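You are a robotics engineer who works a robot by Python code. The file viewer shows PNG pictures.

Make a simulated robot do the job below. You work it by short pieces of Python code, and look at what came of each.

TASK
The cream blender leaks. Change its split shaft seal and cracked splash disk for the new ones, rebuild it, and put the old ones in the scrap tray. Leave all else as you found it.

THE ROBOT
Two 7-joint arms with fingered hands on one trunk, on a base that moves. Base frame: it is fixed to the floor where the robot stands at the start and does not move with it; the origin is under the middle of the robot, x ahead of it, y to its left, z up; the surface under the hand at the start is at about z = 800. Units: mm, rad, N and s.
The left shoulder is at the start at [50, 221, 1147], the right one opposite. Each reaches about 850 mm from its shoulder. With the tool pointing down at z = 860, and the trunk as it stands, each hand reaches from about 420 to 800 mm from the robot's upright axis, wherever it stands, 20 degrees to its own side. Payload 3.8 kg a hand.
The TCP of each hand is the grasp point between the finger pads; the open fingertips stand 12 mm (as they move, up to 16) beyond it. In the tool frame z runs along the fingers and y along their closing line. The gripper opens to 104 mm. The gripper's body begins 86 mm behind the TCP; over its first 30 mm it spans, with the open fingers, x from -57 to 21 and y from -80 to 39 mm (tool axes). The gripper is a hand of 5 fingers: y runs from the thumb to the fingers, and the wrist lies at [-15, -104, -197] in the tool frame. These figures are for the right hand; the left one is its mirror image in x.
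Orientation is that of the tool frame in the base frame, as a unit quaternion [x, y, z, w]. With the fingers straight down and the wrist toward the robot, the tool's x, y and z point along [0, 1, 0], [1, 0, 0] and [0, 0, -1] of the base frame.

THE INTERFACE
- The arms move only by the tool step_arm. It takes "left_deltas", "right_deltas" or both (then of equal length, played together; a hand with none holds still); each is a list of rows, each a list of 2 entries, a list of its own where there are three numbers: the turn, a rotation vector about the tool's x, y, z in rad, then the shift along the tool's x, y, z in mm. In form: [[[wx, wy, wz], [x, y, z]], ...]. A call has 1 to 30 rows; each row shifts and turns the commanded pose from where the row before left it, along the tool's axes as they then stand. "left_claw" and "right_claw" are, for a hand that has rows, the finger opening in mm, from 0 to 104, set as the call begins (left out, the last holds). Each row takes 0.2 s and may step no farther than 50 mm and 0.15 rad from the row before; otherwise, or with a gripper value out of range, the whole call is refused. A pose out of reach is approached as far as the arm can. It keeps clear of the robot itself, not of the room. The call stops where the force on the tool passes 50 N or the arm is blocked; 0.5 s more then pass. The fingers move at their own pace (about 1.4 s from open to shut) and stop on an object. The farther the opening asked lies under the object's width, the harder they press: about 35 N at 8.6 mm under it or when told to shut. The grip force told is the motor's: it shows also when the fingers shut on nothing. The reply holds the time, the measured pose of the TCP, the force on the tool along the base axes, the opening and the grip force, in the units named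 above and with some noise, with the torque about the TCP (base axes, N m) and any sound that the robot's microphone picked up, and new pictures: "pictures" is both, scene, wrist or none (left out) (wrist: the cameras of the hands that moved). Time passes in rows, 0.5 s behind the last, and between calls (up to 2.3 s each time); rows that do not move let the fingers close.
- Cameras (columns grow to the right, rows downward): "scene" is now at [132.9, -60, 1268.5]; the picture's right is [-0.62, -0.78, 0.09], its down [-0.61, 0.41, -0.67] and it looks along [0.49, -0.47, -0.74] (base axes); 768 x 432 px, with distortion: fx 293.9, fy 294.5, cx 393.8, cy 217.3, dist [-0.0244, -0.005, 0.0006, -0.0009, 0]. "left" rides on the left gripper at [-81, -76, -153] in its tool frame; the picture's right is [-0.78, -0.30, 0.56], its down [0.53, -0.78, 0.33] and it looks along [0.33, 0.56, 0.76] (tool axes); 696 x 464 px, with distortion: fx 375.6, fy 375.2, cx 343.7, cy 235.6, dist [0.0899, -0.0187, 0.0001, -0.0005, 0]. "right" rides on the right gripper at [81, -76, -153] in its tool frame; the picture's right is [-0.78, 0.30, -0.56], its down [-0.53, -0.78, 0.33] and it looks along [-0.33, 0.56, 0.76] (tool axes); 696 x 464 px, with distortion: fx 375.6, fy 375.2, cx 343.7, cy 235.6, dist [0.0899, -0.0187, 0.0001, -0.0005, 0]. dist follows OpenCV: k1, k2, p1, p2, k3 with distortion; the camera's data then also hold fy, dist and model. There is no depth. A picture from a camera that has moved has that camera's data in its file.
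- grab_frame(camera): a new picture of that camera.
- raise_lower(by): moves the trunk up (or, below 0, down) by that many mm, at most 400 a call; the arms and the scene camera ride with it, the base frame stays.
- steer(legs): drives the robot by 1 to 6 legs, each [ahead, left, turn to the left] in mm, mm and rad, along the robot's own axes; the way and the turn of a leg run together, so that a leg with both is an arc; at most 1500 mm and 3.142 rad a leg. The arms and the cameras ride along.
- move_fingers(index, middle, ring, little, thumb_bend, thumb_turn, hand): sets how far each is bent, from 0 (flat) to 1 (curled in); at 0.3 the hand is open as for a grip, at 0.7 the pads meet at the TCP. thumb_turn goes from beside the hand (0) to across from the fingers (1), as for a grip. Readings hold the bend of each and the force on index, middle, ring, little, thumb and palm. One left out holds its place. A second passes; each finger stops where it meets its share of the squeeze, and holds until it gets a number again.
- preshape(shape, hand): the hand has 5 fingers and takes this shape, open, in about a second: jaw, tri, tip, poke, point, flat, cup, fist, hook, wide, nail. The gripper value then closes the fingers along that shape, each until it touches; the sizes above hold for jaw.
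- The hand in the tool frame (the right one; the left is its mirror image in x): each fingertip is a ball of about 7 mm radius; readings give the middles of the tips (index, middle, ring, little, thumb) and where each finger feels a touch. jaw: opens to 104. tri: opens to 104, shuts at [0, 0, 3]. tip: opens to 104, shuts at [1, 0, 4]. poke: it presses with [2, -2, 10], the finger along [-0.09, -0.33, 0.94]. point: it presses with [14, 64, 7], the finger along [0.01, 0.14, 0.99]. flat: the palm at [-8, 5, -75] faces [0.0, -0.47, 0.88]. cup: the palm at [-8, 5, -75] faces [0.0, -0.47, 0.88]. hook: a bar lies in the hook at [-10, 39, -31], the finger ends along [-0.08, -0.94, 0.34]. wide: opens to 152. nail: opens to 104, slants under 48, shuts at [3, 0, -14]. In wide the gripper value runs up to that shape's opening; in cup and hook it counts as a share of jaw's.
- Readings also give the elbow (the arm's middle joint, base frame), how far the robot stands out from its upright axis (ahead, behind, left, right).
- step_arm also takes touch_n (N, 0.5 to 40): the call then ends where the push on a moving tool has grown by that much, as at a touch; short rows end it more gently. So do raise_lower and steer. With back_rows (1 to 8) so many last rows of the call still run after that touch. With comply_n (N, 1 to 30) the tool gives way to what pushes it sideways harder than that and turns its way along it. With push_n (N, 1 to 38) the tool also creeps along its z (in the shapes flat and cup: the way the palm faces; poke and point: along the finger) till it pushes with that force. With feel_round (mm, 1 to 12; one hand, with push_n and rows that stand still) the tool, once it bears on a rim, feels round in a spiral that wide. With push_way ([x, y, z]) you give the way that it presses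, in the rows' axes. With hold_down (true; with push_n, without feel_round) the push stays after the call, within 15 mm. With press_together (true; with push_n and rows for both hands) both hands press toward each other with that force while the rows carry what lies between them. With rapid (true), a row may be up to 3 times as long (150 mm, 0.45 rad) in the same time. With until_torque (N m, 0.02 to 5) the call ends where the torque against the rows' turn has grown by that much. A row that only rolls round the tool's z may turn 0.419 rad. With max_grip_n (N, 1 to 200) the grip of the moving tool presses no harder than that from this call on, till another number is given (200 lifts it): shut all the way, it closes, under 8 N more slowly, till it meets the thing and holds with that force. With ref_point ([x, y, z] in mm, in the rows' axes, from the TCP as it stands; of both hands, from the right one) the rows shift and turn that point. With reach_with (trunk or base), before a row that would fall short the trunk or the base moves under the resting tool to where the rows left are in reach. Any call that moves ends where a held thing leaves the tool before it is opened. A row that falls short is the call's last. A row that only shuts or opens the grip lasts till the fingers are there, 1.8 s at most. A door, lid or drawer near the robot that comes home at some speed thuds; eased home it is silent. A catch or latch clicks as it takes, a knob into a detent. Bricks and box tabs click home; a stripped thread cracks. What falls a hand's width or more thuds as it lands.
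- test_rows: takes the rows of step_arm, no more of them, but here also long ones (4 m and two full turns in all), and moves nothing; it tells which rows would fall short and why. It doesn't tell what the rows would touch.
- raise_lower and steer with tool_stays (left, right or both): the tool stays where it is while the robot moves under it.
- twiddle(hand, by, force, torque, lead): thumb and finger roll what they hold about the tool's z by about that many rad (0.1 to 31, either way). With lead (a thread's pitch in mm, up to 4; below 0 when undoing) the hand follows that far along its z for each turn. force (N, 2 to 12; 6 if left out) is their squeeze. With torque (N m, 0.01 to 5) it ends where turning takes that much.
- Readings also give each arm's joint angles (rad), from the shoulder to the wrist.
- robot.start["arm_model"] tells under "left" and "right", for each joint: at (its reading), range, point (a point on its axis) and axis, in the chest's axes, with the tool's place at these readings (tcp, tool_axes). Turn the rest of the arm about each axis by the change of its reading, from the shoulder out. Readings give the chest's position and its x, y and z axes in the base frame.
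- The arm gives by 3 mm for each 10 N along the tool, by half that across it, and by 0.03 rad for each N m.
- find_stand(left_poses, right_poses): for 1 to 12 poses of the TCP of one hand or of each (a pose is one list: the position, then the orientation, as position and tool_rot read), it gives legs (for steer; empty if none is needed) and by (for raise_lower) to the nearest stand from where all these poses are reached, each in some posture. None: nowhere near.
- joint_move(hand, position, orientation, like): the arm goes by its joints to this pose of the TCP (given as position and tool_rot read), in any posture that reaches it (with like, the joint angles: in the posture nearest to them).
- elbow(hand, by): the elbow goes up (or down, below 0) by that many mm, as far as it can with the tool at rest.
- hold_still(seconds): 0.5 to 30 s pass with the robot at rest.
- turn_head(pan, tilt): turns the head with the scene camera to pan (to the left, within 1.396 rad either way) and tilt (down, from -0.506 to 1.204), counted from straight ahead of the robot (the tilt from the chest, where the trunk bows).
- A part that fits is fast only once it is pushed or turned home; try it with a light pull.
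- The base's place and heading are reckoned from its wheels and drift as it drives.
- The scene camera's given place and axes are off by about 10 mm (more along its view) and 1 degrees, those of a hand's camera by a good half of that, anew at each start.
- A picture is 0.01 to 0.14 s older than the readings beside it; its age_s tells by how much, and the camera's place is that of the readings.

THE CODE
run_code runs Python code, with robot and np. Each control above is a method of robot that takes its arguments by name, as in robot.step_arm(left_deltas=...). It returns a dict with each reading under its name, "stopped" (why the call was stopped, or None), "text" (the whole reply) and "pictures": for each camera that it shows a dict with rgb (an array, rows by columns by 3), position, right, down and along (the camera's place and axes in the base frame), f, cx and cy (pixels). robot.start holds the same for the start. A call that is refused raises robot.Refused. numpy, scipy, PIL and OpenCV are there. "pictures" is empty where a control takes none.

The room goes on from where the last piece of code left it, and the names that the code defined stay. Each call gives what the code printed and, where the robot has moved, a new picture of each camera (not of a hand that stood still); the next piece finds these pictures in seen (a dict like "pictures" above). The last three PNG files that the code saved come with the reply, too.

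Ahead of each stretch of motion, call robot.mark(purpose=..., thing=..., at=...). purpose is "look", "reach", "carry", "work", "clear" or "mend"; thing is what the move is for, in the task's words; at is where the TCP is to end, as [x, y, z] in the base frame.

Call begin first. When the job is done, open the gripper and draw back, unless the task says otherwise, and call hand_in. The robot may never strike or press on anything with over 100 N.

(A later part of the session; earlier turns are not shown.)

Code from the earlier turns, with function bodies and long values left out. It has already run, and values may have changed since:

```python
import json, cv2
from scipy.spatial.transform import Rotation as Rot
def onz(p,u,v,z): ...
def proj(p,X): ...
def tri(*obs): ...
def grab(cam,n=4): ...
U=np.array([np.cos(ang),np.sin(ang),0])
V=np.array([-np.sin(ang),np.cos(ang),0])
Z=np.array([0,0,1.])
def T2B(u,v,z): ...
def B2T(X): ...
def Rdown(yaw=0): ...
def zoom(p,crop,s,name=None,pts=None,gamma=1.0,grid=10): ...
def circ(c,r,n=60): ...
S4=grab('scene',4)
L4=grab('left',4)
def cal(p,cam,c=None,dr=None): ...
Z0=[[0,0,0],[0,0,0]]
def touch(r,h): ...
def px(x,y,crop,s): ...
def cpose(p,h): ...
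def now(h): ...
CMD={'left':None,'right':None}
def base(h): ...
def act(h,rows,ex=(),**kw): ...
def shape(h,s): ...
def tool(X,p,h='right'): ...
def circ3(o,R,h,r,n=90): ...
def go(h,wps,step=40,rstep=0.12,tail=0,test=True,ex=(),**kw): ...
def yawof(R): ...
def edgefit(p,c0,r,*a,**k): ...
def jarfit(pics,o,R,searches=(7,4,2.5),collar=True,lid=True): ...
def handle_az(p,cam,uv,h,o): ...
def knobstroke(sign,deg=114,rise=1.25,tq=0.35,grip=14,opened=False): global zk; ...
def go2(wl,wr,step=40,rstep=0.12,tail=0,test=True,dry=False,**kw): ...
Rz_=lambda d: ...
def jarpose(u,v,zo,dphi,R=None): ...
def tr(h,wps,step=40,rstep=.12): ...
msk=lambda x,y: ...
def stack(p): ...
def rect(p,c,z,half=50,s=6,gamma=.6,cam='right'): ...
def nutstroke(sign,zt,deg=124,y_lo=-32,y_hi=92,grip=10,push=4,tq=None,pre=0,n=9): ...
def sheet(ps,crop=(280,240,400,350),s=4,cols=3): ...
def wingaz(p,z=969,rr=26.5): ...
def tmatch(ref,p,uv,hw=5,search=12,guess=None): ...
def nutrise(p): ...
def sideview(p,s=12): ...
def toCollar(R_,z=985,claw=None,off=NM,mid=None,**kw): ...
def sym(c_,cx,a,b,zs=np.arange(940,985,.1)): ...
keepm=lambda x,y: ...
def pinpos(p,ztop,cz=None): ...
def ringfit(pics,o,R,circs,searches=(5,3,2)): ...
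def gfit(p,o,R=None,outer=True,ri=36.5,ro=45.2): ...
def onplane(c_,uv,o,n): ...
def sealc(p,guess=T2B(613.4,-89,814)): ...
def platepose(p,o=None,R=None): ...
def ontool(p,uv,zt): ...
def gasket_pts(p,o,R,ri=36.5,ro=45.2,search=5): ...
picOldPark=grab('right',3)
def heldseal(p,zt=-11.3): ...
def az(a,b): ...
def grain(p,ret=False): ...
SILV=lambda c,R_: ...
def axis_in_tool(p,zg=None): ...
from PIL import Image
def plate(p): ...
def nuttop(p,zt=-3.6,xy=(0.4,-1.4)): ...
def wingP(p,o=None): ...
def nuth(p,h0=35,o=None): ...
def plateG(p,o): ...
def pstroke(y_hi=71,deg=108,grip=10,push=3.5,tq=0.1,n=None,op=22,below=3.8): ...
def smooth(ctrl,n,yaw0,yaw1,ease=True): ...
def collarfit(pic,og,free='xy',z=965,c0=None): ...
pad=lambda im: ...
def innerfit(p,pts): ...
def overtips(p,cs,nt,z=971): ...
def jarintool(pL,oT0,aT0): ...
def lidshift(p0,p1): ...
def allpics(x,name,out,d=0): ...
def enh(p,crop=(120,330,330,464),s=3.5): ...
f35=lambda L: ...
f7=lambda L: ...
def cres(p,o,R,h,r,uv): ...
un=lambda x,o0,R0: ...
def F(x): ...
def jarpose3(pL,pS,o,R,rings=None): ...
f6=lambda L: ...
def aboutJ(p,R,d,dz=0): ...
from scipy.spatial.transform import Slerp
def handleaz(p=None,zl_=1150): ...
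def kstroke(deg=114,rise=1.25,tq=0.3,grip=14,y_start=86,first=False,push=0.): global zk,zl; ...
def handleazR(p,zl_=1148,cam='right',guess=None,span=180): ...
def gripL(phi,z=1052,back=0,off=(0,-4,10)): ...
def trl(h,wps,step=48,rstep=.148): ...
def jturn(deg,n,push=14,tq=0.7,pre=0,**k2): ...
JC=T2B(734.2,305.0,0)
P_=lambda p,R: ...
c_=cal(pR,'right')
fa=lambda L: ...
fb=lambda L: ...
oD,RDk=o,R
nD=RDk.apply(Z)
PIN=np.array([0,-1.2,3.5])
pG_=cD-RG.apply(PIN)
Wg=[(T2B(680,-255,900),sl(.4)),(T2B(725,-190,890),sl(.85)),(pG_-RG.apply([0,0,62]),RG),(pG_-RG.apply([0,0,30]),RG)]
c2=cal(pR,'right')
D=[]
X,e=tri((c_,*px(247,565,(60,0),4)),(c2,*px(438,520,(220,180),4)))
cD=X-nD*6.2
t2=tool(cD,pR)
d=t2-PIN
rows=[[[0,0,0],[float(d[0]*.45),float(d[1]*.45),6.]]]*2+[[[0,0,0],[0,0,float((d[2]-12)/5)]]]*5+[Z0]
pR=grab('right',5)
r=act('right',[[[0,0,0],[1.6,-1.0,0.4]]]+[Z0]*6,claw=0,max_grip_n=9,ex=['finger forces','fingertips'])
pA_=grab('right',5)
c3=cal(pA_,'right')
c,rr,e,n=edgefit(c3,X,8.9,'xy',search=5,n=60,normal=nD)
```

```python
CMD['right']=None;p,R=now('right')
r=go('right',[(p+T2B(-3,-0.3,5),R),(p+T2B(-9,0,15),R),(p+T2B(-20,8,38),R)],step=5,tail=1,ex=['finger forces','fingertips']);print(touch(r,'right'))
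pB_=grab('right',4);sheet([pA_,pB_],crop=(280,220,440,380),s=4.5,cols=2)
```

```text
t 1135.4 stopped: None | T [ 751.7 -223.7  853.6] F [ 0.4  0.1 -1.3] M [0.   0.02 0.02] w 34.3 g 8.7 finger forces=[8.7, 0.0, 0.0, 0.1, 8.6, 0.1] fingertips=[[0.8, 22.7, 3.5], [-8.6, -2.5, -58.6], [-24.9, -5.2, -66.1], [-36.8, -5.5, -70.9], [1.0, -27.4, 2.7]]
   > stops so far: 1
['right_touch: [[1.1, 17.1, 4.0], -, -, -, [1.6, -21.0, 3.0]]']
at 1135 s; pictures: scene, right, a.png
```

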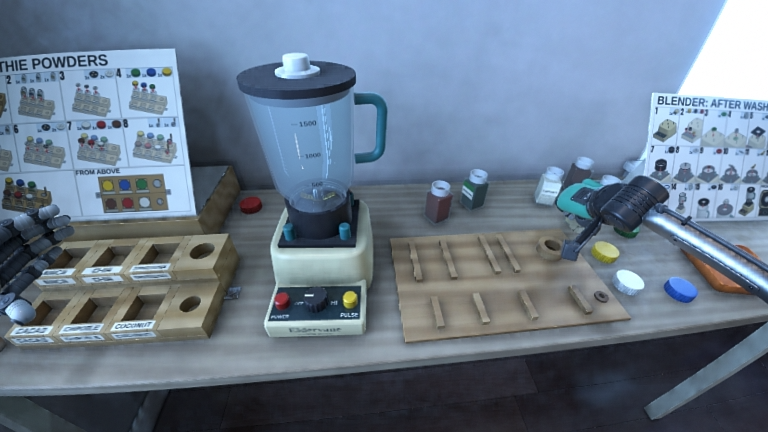

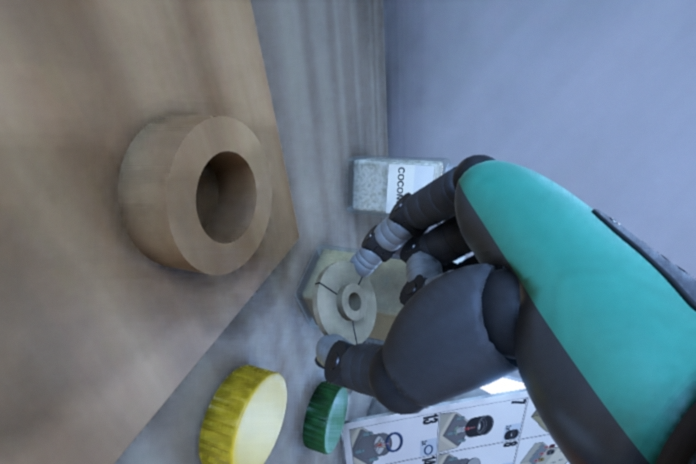

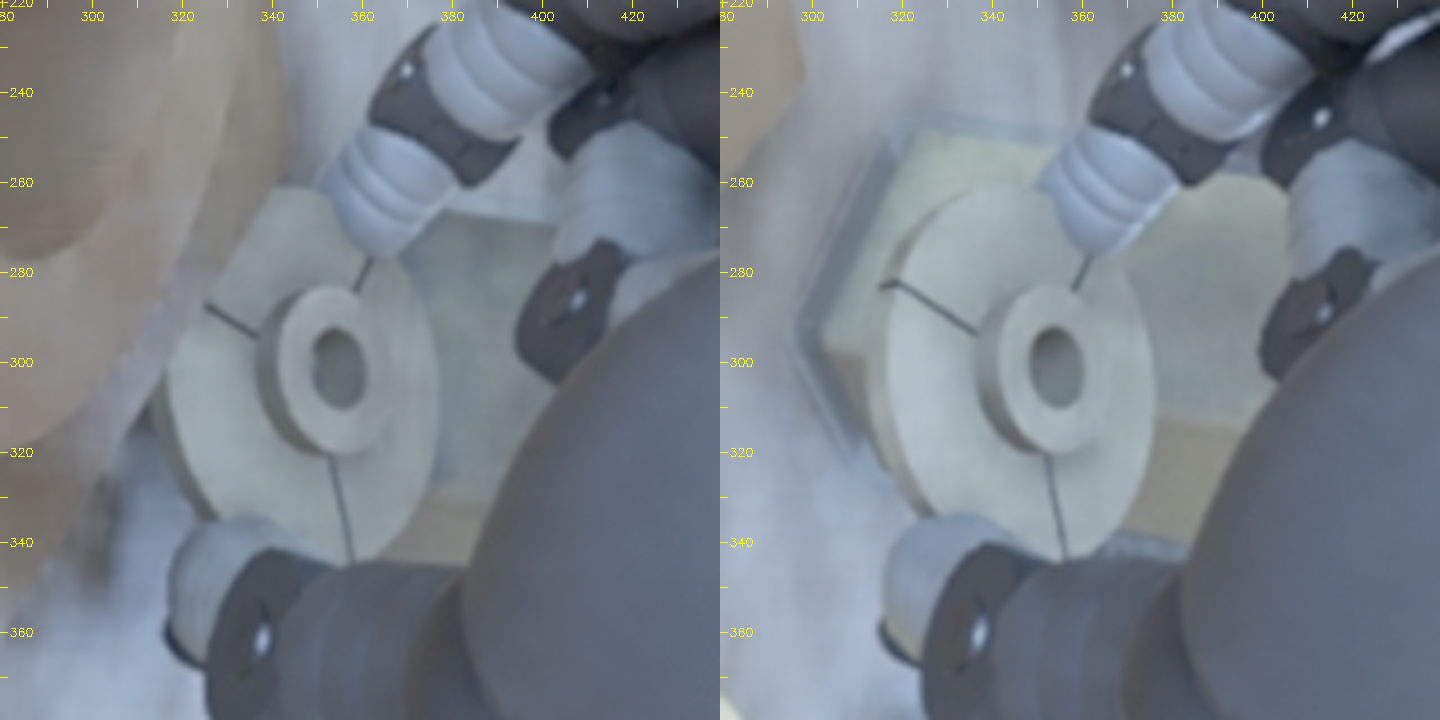

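```python
RTr=Rdown(-45)*Rot.from_euler('y',-13,degrees=True)
CMD['right']=None;p,R=now('right')
robot.mark(purpose='carry',thing='old cracked splash disk',at=list(map(float,T2B(634,-525,810))))
ctrl=np.array([B2T(p),[715,-226,866],[672,-265,870],[648,-350,868],[636,-460,866],[634,-520,852]])
W,L=smooth(ctrl,24,0,1);sl=Slerp([0,1],Rot.concatenate([R,RTr]))
fr=[yawof(w[1]) for w in W];W=[(w[0],sl(float(np.clip((f-.08)/.85,0,1)))) for w,f in zip(W,fr)];print(L)
r=go('right',W,step=48,rstep=.14,tail=1,ex=['finger forces']);print(touch(r,'right'))
pR=grab('right',4);c_=cal(pR,'right');picTray=pR
zoom(c_,(100,120,560,464),2.6,'a.png',gamma=.8,pts=np.vstack([circ(T2B(634,-520,802),21,24),[T2B(634,-520,802)]]));
```

```text
357.61376229119657
t 1140.7 stopped: None | T [ 634.7 -521.1  852.1] F [ 0.1  0.7 -0.4] M [0.02 0.01 0.02] w 34.5 g 9.3 finger forces=[8.5, 0.1, 0.0, 0.1, 8.5, 0.0]
   > stops so far: 1
['right_touch: [[0.8, 18.5, 3.5], -, -, -, [0.1, -20.5, 2.5]]']
at 1141 s; pictures: scene, right, a.png
```

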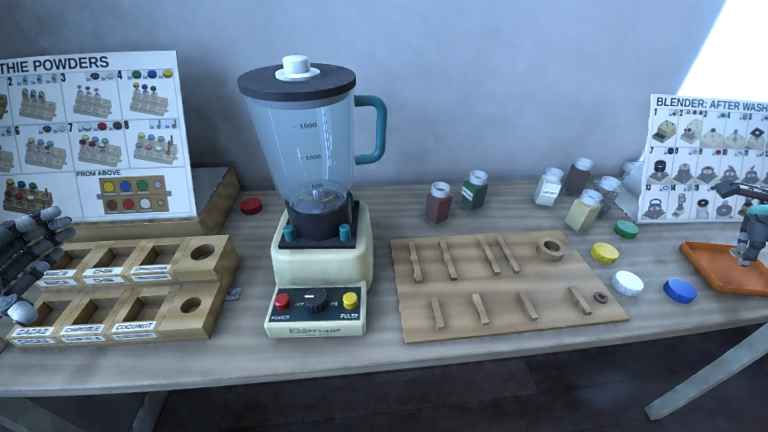

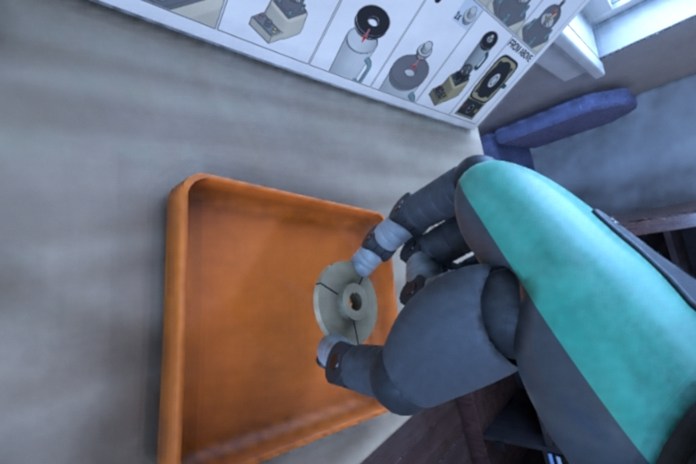

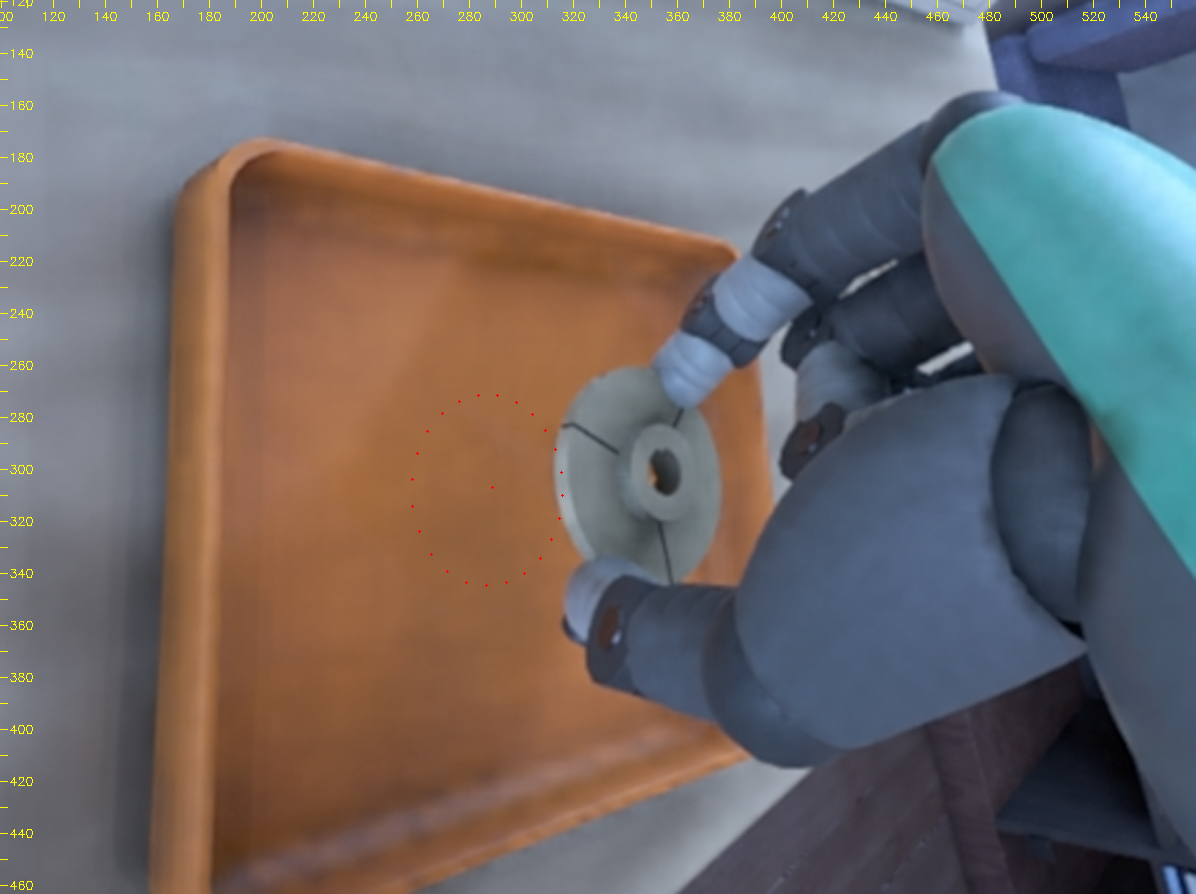

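```python
print([B2T(onz(c_,u,v,818)).round() for u,v in ((195,177),(381,213),(394,300),(270,456),(386,411),(172,460))])
pc,Rc0=base('right');tgt=T2B(630,-537,0)
trl('right',[(tgt+Z*830,RTr),(tgt+Z*802,RTr)])
r=go('right',[(tgt+Z*826,RTr)],step=11)
r=go('right',[(tgt+Z*802,RTr)],step=3,touch_n=1.5,ex=['finger forces']);print(touch(r,'right'))
pA_=grab('right',3)
```

```text
[array([ 708., -473.,  818.]), array([ 679., -608.,  818.]), array([ 616., -599.,  818.]), array([ 575., -479.,  818.]), array([ 555., -564.,  818.]), array([ 597., -439.,  818.])]
2 every row is in reach
t 1141.8 stopped: None | T [ 631.2 -538.8  827.1] F [-0.1 -0.7 -0.7] M [-0.02  0.02 -0.04] w 34.5 g 8.6 
   > stops so far: 1
t 1143.3 stopped: stopped in row 5 (right hand): the force on the tool changed by as much as was asked; the commanded pose now lies on the row's line, as far along as the tool got | T [ 629.9 -538.9  815.8] F [ 0.8 -0.1  0.7] M [0.03 0.03 0.  ] w 34.3 g 8.9 finger forces=[8.2, 0.0, 0.0, 0.0, 9.4, 0.0]
   > stops so far: 1
['right_touch: [[0.7, 17.7, 3.7], -, -, -, [-0.1, -21.1, 4.1]]']
at 1143 s; pictures: scene, right
```

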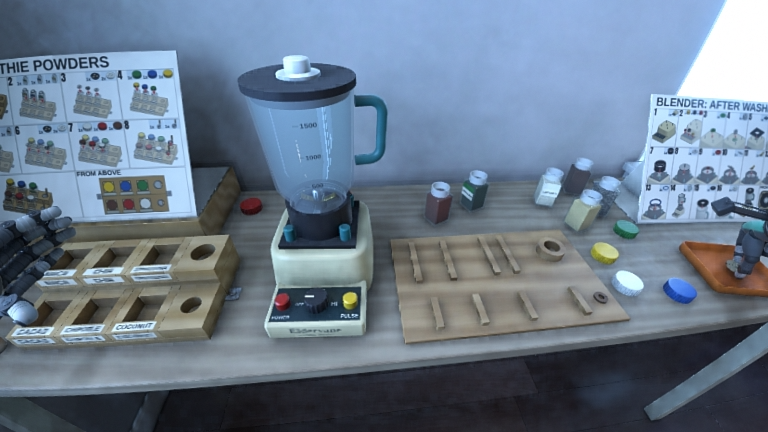

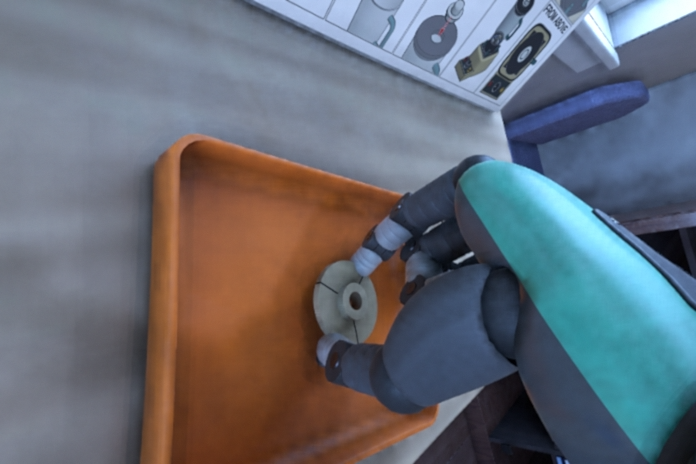

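```python
CMD['right']=None;p,R=now('right')
robot.mark(purpose='clear',thing='old cracked splash disk',at=list(map(float,p+Z*45)))
r=go('right',[(p+Z*.3,R)]*4+[(p+Z*8,R),(p+Z*25,R),(p+T2B(-3,25,48),R)],step=20,claw=54,ex=['finger forces'])
pR=grab('right',4);picDiskIn=pR;c_=cal(pR,'right')
SL=T2B(598.6,-185.5,0);R0_=Rdown(0);tg=SL-R0_.apply([1.8,-0.9,0])
robot.mark(purpose='reach',thing='old split shaft seal',at=list(map(float,tg+Z*801)))
shape('right','nail');CMD['right']=None;p,R=now('right')
ctrl=np.array([B2T(p),[615,-420,876],[603,-280,872],B2T(tg+Z*850)+[0,-12,0],B2T(tg+Z*824)])
W,L=smooth(ctrl,15,0,1);sl=Slerp([0,1],Rot.concatenate([R,R0_]))
W=[(w[0],sl(float(np.clip(yawof(w[1])/.85,0,1)))) for w in W]
r=go('right',W,step=48,rstep=.14,tail=2,claw=31,ex=['fingertips'])
pR=grab('right',5);c2=cal(pR,'right')
c,rr,e,n=edgefit(c2,SL+Z*813.5,11.35,'xy',search=6,n=72,mask=lambda x,y:x>335 and y>315);print('seal',B2T(c).round(1),e,n,tool(c,pR).round(1))
a=zoom(c_,(140,180,440,440),3,gamma=.8);b=zoom(c2,(270,230,420,360),6,gamma=.7,pts=circ(c,11.35,40))
Image.fromarray(np.hstack([a,b])).save('a.png')
```

```text
t 1146.4 stopped: None | T [ 628.9 -512.9  862.9] F [ 0.2 -0.5  0.3] M [ 0.   -0.03  0.01] w 53.5 g 0.1 finger forces=[0.1, 0.1, 0.1, 0.0, 0.0, 0.1]
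   > stops so far: 1
t 1147.3 stopped: None | T [ 628.2 -514.4  863.3] F [ 0.3 -0.3 -0.4] M [-0.01 -0.04 -0.01] w 98.4 g 0.1 fingertips=[[0.2, 57.5, 2.1], [-9.0, -3.5, -46.8], [-24.8, -7.4, -55.5], [-35.8, -8.1, -62.3], [-0.6, -57.4, 2.5]]
   > stops so far: 1
t 1150.8 stopped: None | T [ 598.2 -185.3  825.9] F [-0.8  0.3  0.3] M [-0.   -0.02 -0.02] w 31.0 g 0.0 fingertips=[[1.7, 23.0, -14.2], [-9.0, -3.5, -46.8], [-24.5, -6.7, -55.4], [-35.8, -8.1, -62.3], [2.1, -24.6, -14.9]]
   > stops so far: 1
seal [ 597.6 -185.2  813.5] 0.17758234940824397 41 [ 0.1 -0.5 12.4]
at 1151 s; pictures: scene, right, a.png
```

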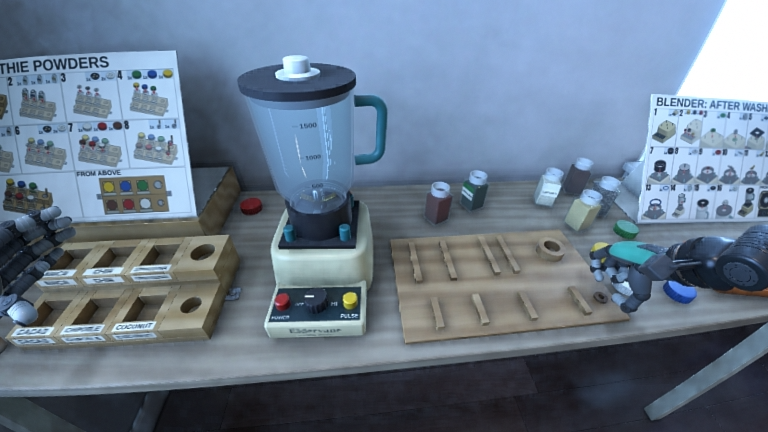

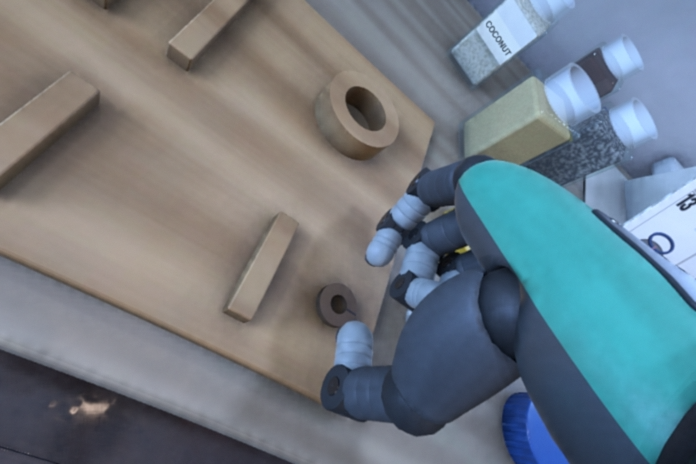

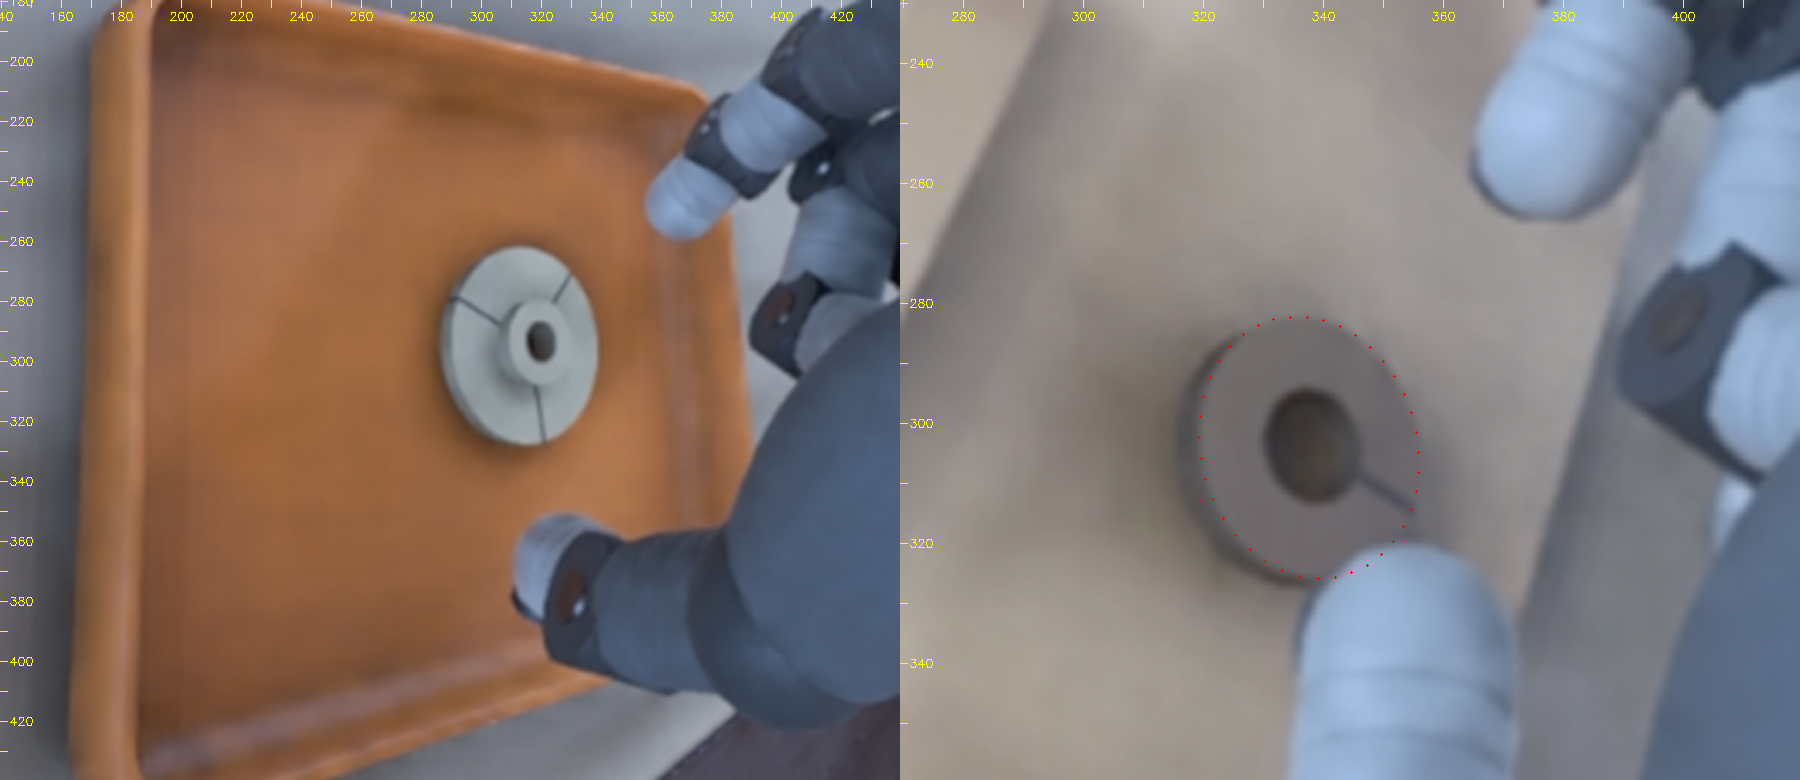

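```python
cp=cal(picOldPark,'right');c0,rr,e,n=edgefit(cp,SL+Z*813.5,11.35,'xy',search=6,n=72,mask=lambda x,y:(x>335 and y>306) or (x>358 and y<280));print('held before',tool(c0,picOldPark).round(1),e,n,B2T(cpose(picOldPark,'right')[0]).round(1))
pc,Rc0=base('right');d=R0_.apply([-0.9,0.3,0])
r=go('right',[(pc*[1,1,0]+d+Z*810,R0_),(pc*[1,1,0]+d+Z*795,R0_)],step=3.4,touch_n=2.5,ex=['finger forces','fingertips']);print(touch(r,'right'))
pA_=grab('right',4);c3=cal(pA_,'right')
c,rr,e,n=edgefit(c3,SL+Z*813.5,11.35,'xy',search=6,n=72,mask=lambda x,y:x>335 and y>315);print('seal',B2T(c).round(1),e,n,tool(c,pA_).round(1))
sheet([pA_,picOldPark],crop=(300,230,420,360),s=6,cols=2)
```

```text
held before [  0.8  -1.7 -12.1] 0.2812214879886157 23 [ 599.6 -185.3  801.4]
t 1153.5 stopped: stopped in row 10 (right hand): the force on the tool changed by as much as was asked; the commanded pose now lies on the row's line, as far along as the tool got | T [ 601.  -187.3  799.6] F [0.7 0.6 1.4] M [0.01 0.   0.03] w 31.4 g 0.1 finger forces=[1.5, 0.1, 0.0, 0.0, 0.1, 0.1] fingertips=[[1.7, 23.0, -14.2], [-9.0, -3.5, -46.8], [-24.5, -6.7, -55.4], [-35.8, -8.1, -62.3], [2.2, -23.5, -14.7]]
   > stops so far: 1
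['right_touch: [[5.4, 19.2, -6.8], -, -, -, -]']
seal [ 598.1 -185.4  813.5] 0.14773528460945892 44 [  2.   -2.9 -13.9]
at 1153 s; pictures: scene, right, a.png
```

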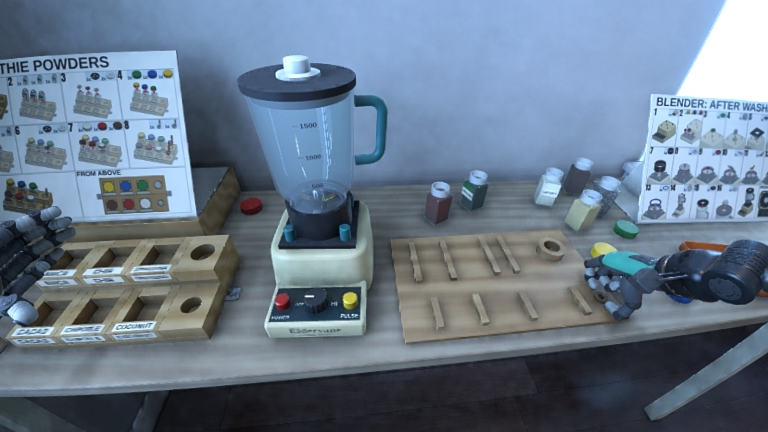

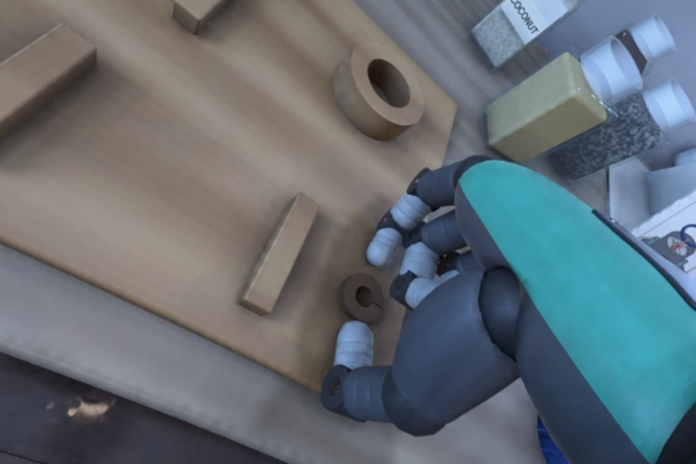

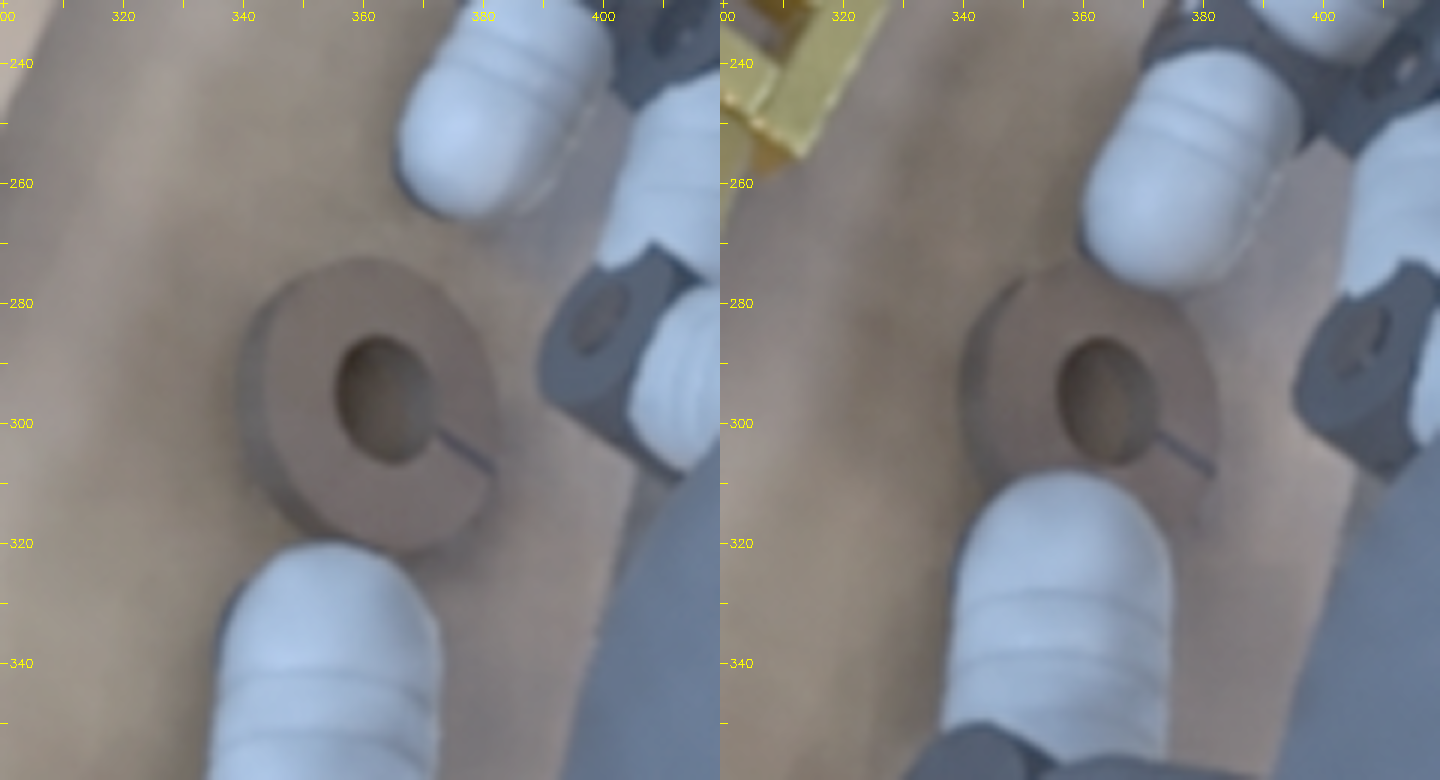

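```python
r=act('right',[Z0]*5,claw=0,max_grip_n=6,push_n=3,ex=['finger forces','fingertips']);print(touch(r,'right'))
pA_=grab('right',4)
robot.mark(purpose='carry',thing='old split shaft seal',at=list(map(float,T2B(640,-488,797))))
r=act('right',[[[0,0,0],[0,0,-3]],[[0,0,0],[0,0,-6]],[[0,0,0],[0,0,-8]],[[0,0,0],[0,0,-8]],[[0,0,0],[0,0,-6]]],ex=['finger forces','fingertips']);print(touch(r,'right'))
pB_=grab('right',4);sheet([pA_,pB_],crop=(300,230,420,360),s=6,cols=2)
```

```text
t 1156.0 stopped: None | T [ 599.1 -186.6  800.3] F [-0.8  0.2  2. ] M [ 0.    0.02 -0.02] w 17.4 g 6.1 finger forces=[5.9, 0.1, 0.0, 0.1, 6.7, 0.0] fingertips=[[2.7, 15.5, -13.6], [-8.4, -1.3, -59.5], [-24.2, -5.1, -65.1], [-36.7, -4.8, -71.4], [2.5, -18.0, -15.4]]
   > stops so far: 1
['right_touch: [[1.0, 10.9, -8.9], -, -, -, [2.0, -11.4, -9.7]]']
t 1157.3 stopped: None | T [ 599.5 -185.6  831.7] F [-0.5 -0.9  0.1] M [ 0.04 -0.01  0.  ] w 17.0 g 6.9 finger forces=[5.4, 0.1, 0.1, 0.0, 5.5, 0.1] fingertips=[[2.7, 15.5, -13.6], [-8.4, -1.3, -59.5], [-24.2, -5.1, -65.1], [-36.7, -4.8, -71.4], [2.5, -18.0, -15.4]]
   > stops so far: 1
['right_touch: [[1.2, 11.3, -9.2], -, -, -, [2.2, -11.9, -10.3]]']
at 1157 s; pictures: scene, right, a.png
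```

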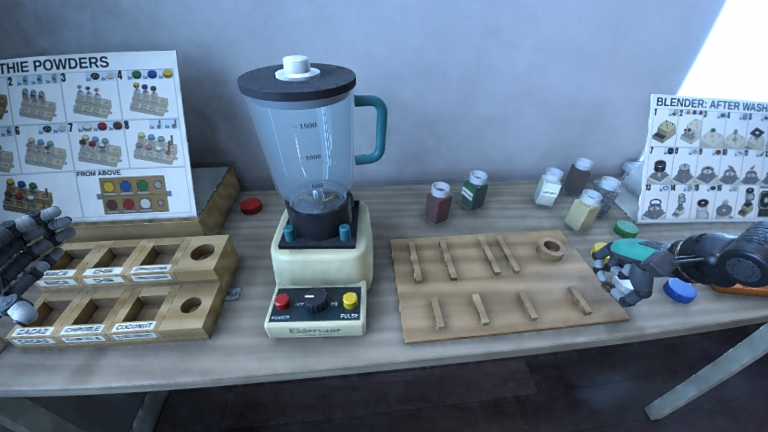

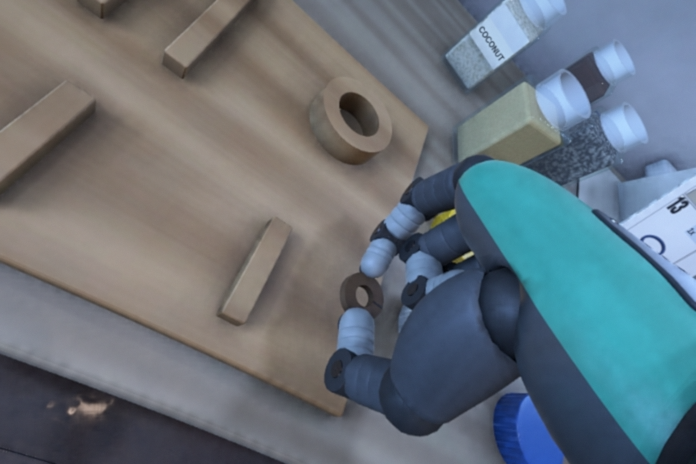

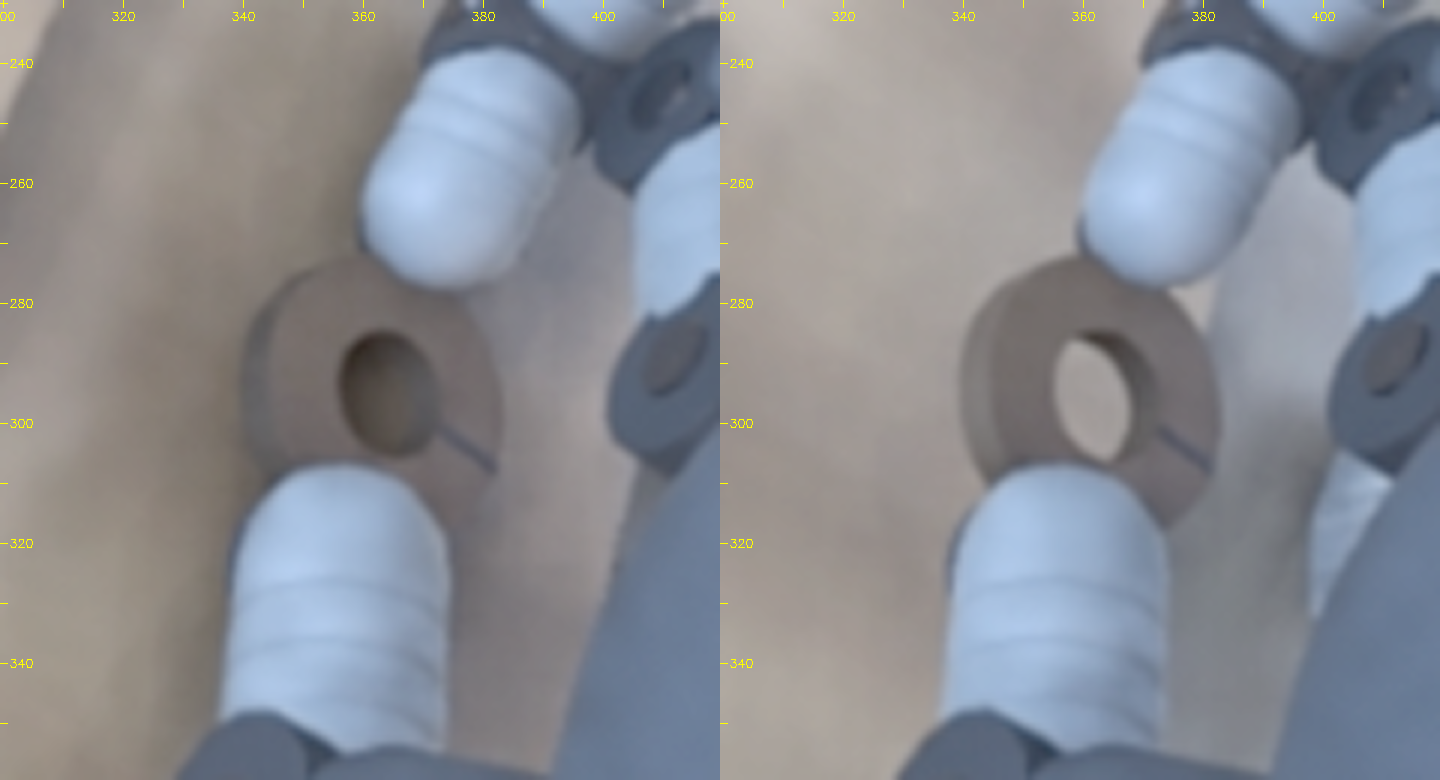

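```python
CMD['right']=None;p,R=now('right');RT2=Rdown(-42);TS=T2B(650,-503,0)
ctrl=np.array([B2T(p),[600,-215,846],[615,-330,850],[638,-450,846],[649,-497,833],B2T(TS+Z*815)])
W,L=smooth(ctrl,26,0,-42);print(L)
trl('right',W[::3]+[(TS+Z*790,RT2)])
r=go('right',W,step=48,rstep=.14,ex=['finger forces']);print(touch(r,'right'))
r=go('right',[(TS+Z*788,RT2)],step=3,touch_n=1.5,ex=['finger forces']);print(touch(r,'right'))
```

```text
339.98677887469967
11 every row is in reach
t 1163.0 stopped: None | T [ 651.7 -503.5  812.1] F [0.  0.  0.2] M [-0.05 -0.    0.01] w 17.0 g 6.2 finger forces=[5.1, 0.0, 0.0, 0.0, 5.0, 0.0]
   > stops so far: 1
['right_touch: [[0.7, 10.9, -8.3], -, -, -, [2.0, -12.1, -10.2]]']
t 1164.9 stopped: stopped in row 7 (right hand): the force on the tool changed by as much as was asked; the commanded pose now lies on the row's line, as far along as the tool got | T [ 652.5 -503.8  797.9] F [-0.5  0.1  0.3] M [-0.    0.01  0.01] w 17.0 g 5.6 finger forces=[5.8, 0.0, 0.0, 0.0, 5.9, 0.0]
   > stops so far: 1
['right_touch: [[1.1, 10.4, -9.7], -, -, -, [1.7, -11.8, -9.8]]']
at 1165 s; pictures: scene, right
```

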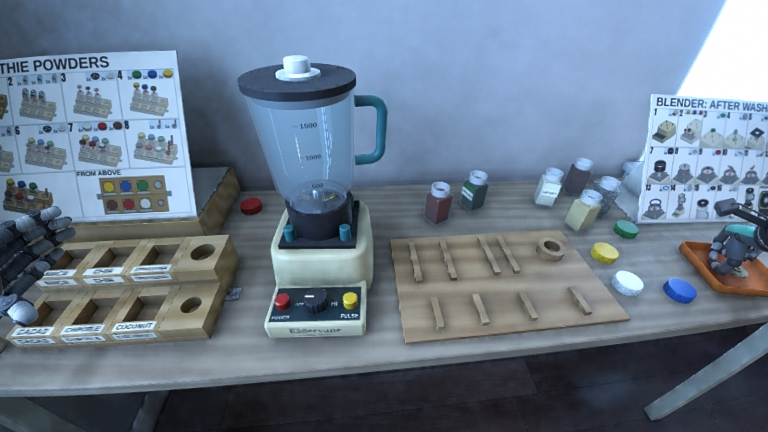

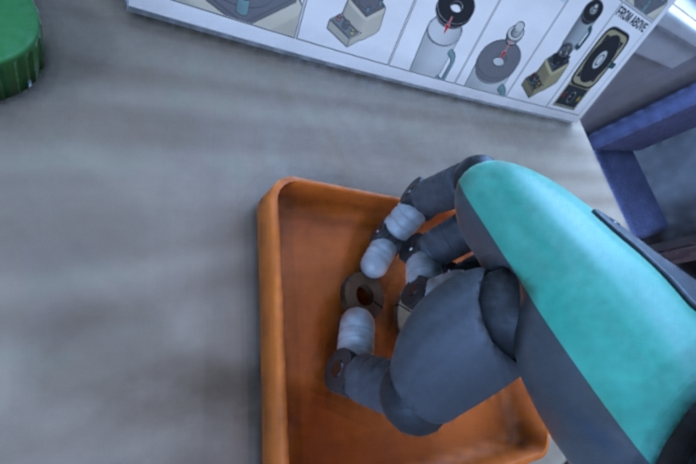

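```python
CMD['right']=None;p,R=now('right')
END=T2B(560,-410,950)
robot.mark(purpose='clear',thing='old split shaft seal',at=list(map(float,END)))
r=go('right',[(p+Z*.3,R)]*3+[(p+Z*5,R),(p+Z*18,R),(p+Z*42,R),(p+T2B(-12,12,75),R)],step=35,claw=31,ex=['finger forces'])
picTrayEnd=grab('right',5)
r=go('right',[(END,Rdown(-36))],step=28,claw=90,tail=1)
pS=grab('scene',6);pL=grab('left',6);pR=grab('right',6)
Image.fromarray(np.hstack([zoom(picTrayEnd,(120,180,420,440),3,gamma=.8),zoom(pL,(330,200,690,464),780/264,gamma=.8)[:780]])).save('a.png')
```

```text
t 1167.8 stopped: None | T [ 639.7 -491.8  872.2] F [-0.6  0.4  0.2] M [-0.02 -0.03  0.01] w 30.6 g 0.0 finger forces=[0.1, 0.0, 0.1, 0.1, 0.0, 0.0]
   > stops so far: 1
t 1169.9 stopped: None | T [ 558.  -410.9  949.7] F [-0.8  0.7  0. ] M [-0.02 -0.02  0.03] w 91.3 g 0.0 
   > stops so far: 1
at 1170 s; pictures: scene, right, a.png
```

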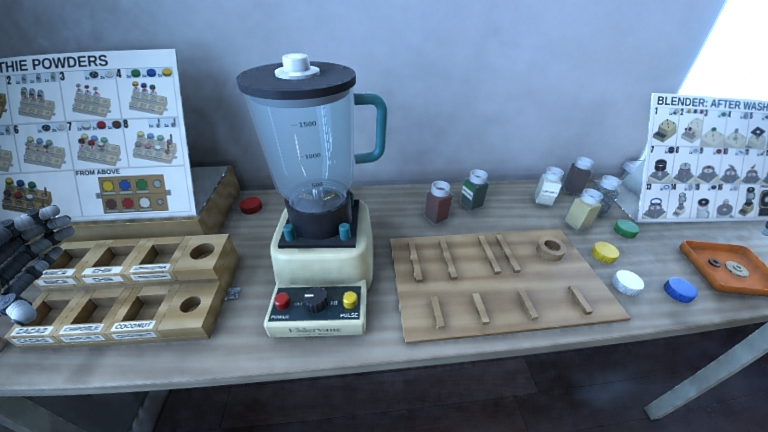

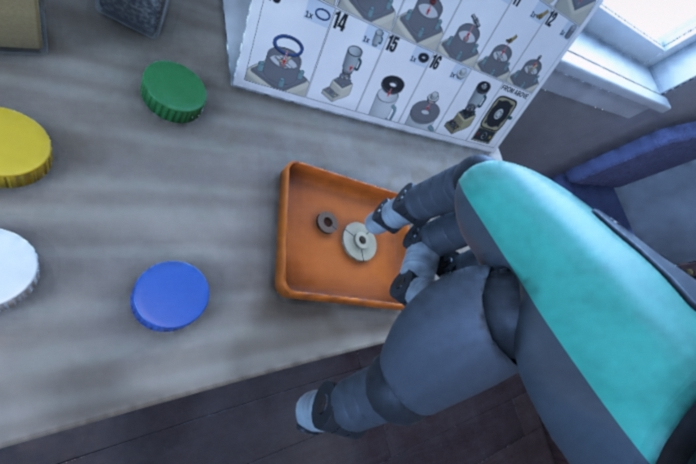

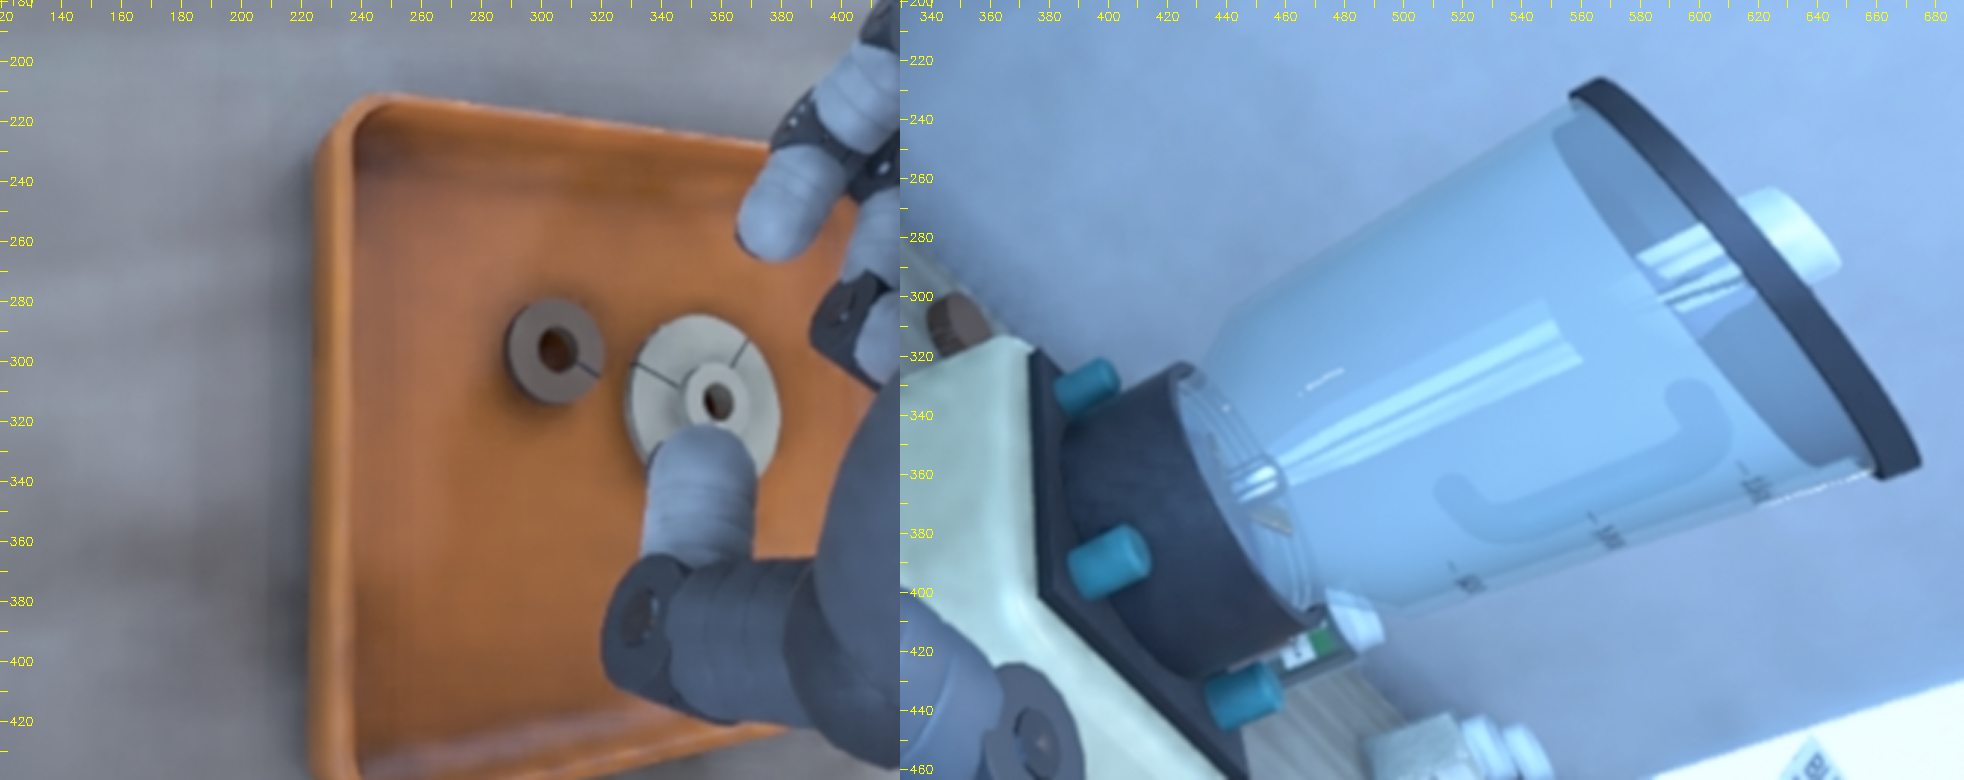

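```python
o,R_,e=jarfit([(pL,'left'),(pS,'scene')],JC+Z*912,Rot.identity());print('now',B2T(o).round(1),B2T(R_.apply(Z)).round(3),round(e,2),handleazR(pS,cam='scene',guess=275,span=40))
o0,R0,e=jarfit([(L4,'left'),(S4,'scene')],T2B(733,304.5,912),Rot.identity());print('start',B2T(o0).round(1),B2T(R0.apply(Z)).round(3),round(e,2),handleazR(S4,cam='scene',guess=275,span=40))
def topview(p,z=805):
    c_=cal(p,'scene');uu,vv=np.meshgrid(np.arange(1000,500,-1.),np.arange(800,-650,-1.),indexing='ij')
    X=uu[...,None]*U+vv[...,None]*V+Z*z;uv=proj(c_,X.reshape(-1,3)).reshape(*uu.shape,2).astype(np.float32)
    return cv2.remap(p['rgb'],uv[...,0],uv[...,1],cv2.INTER_CUBIC)
Image.fromarray(np.vstack([topview(S4),topview(pS)])).save('a.png')
def around(p,o):
    u,v=proj(cal(p,'scene'),o+Z*250);return zoom(p,(int(u)-70,max(0,int(v)-35),int(u)+70,max(0,int(v)-35)+80),6,gamma=.8,grid=0)
Image.fromarray(np.hstack([around(S4,o0),around(pS,o)])).save('b.png')
print(B2T(S4['position']).round(),B2T(pS['position']).round())
```

```text
now [738.4 302.  912.2] [-0.01  0.01  1.  ] 0.56 (268.0, 37)
start [737.  305.  912.3] [-0.01  0.    1.  ] 0.45 (263.5, 39)
[ 303.  246. 1286.] [ 327.  246. 1231.]
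at 1170 s; pictures: a.png, b.png
```

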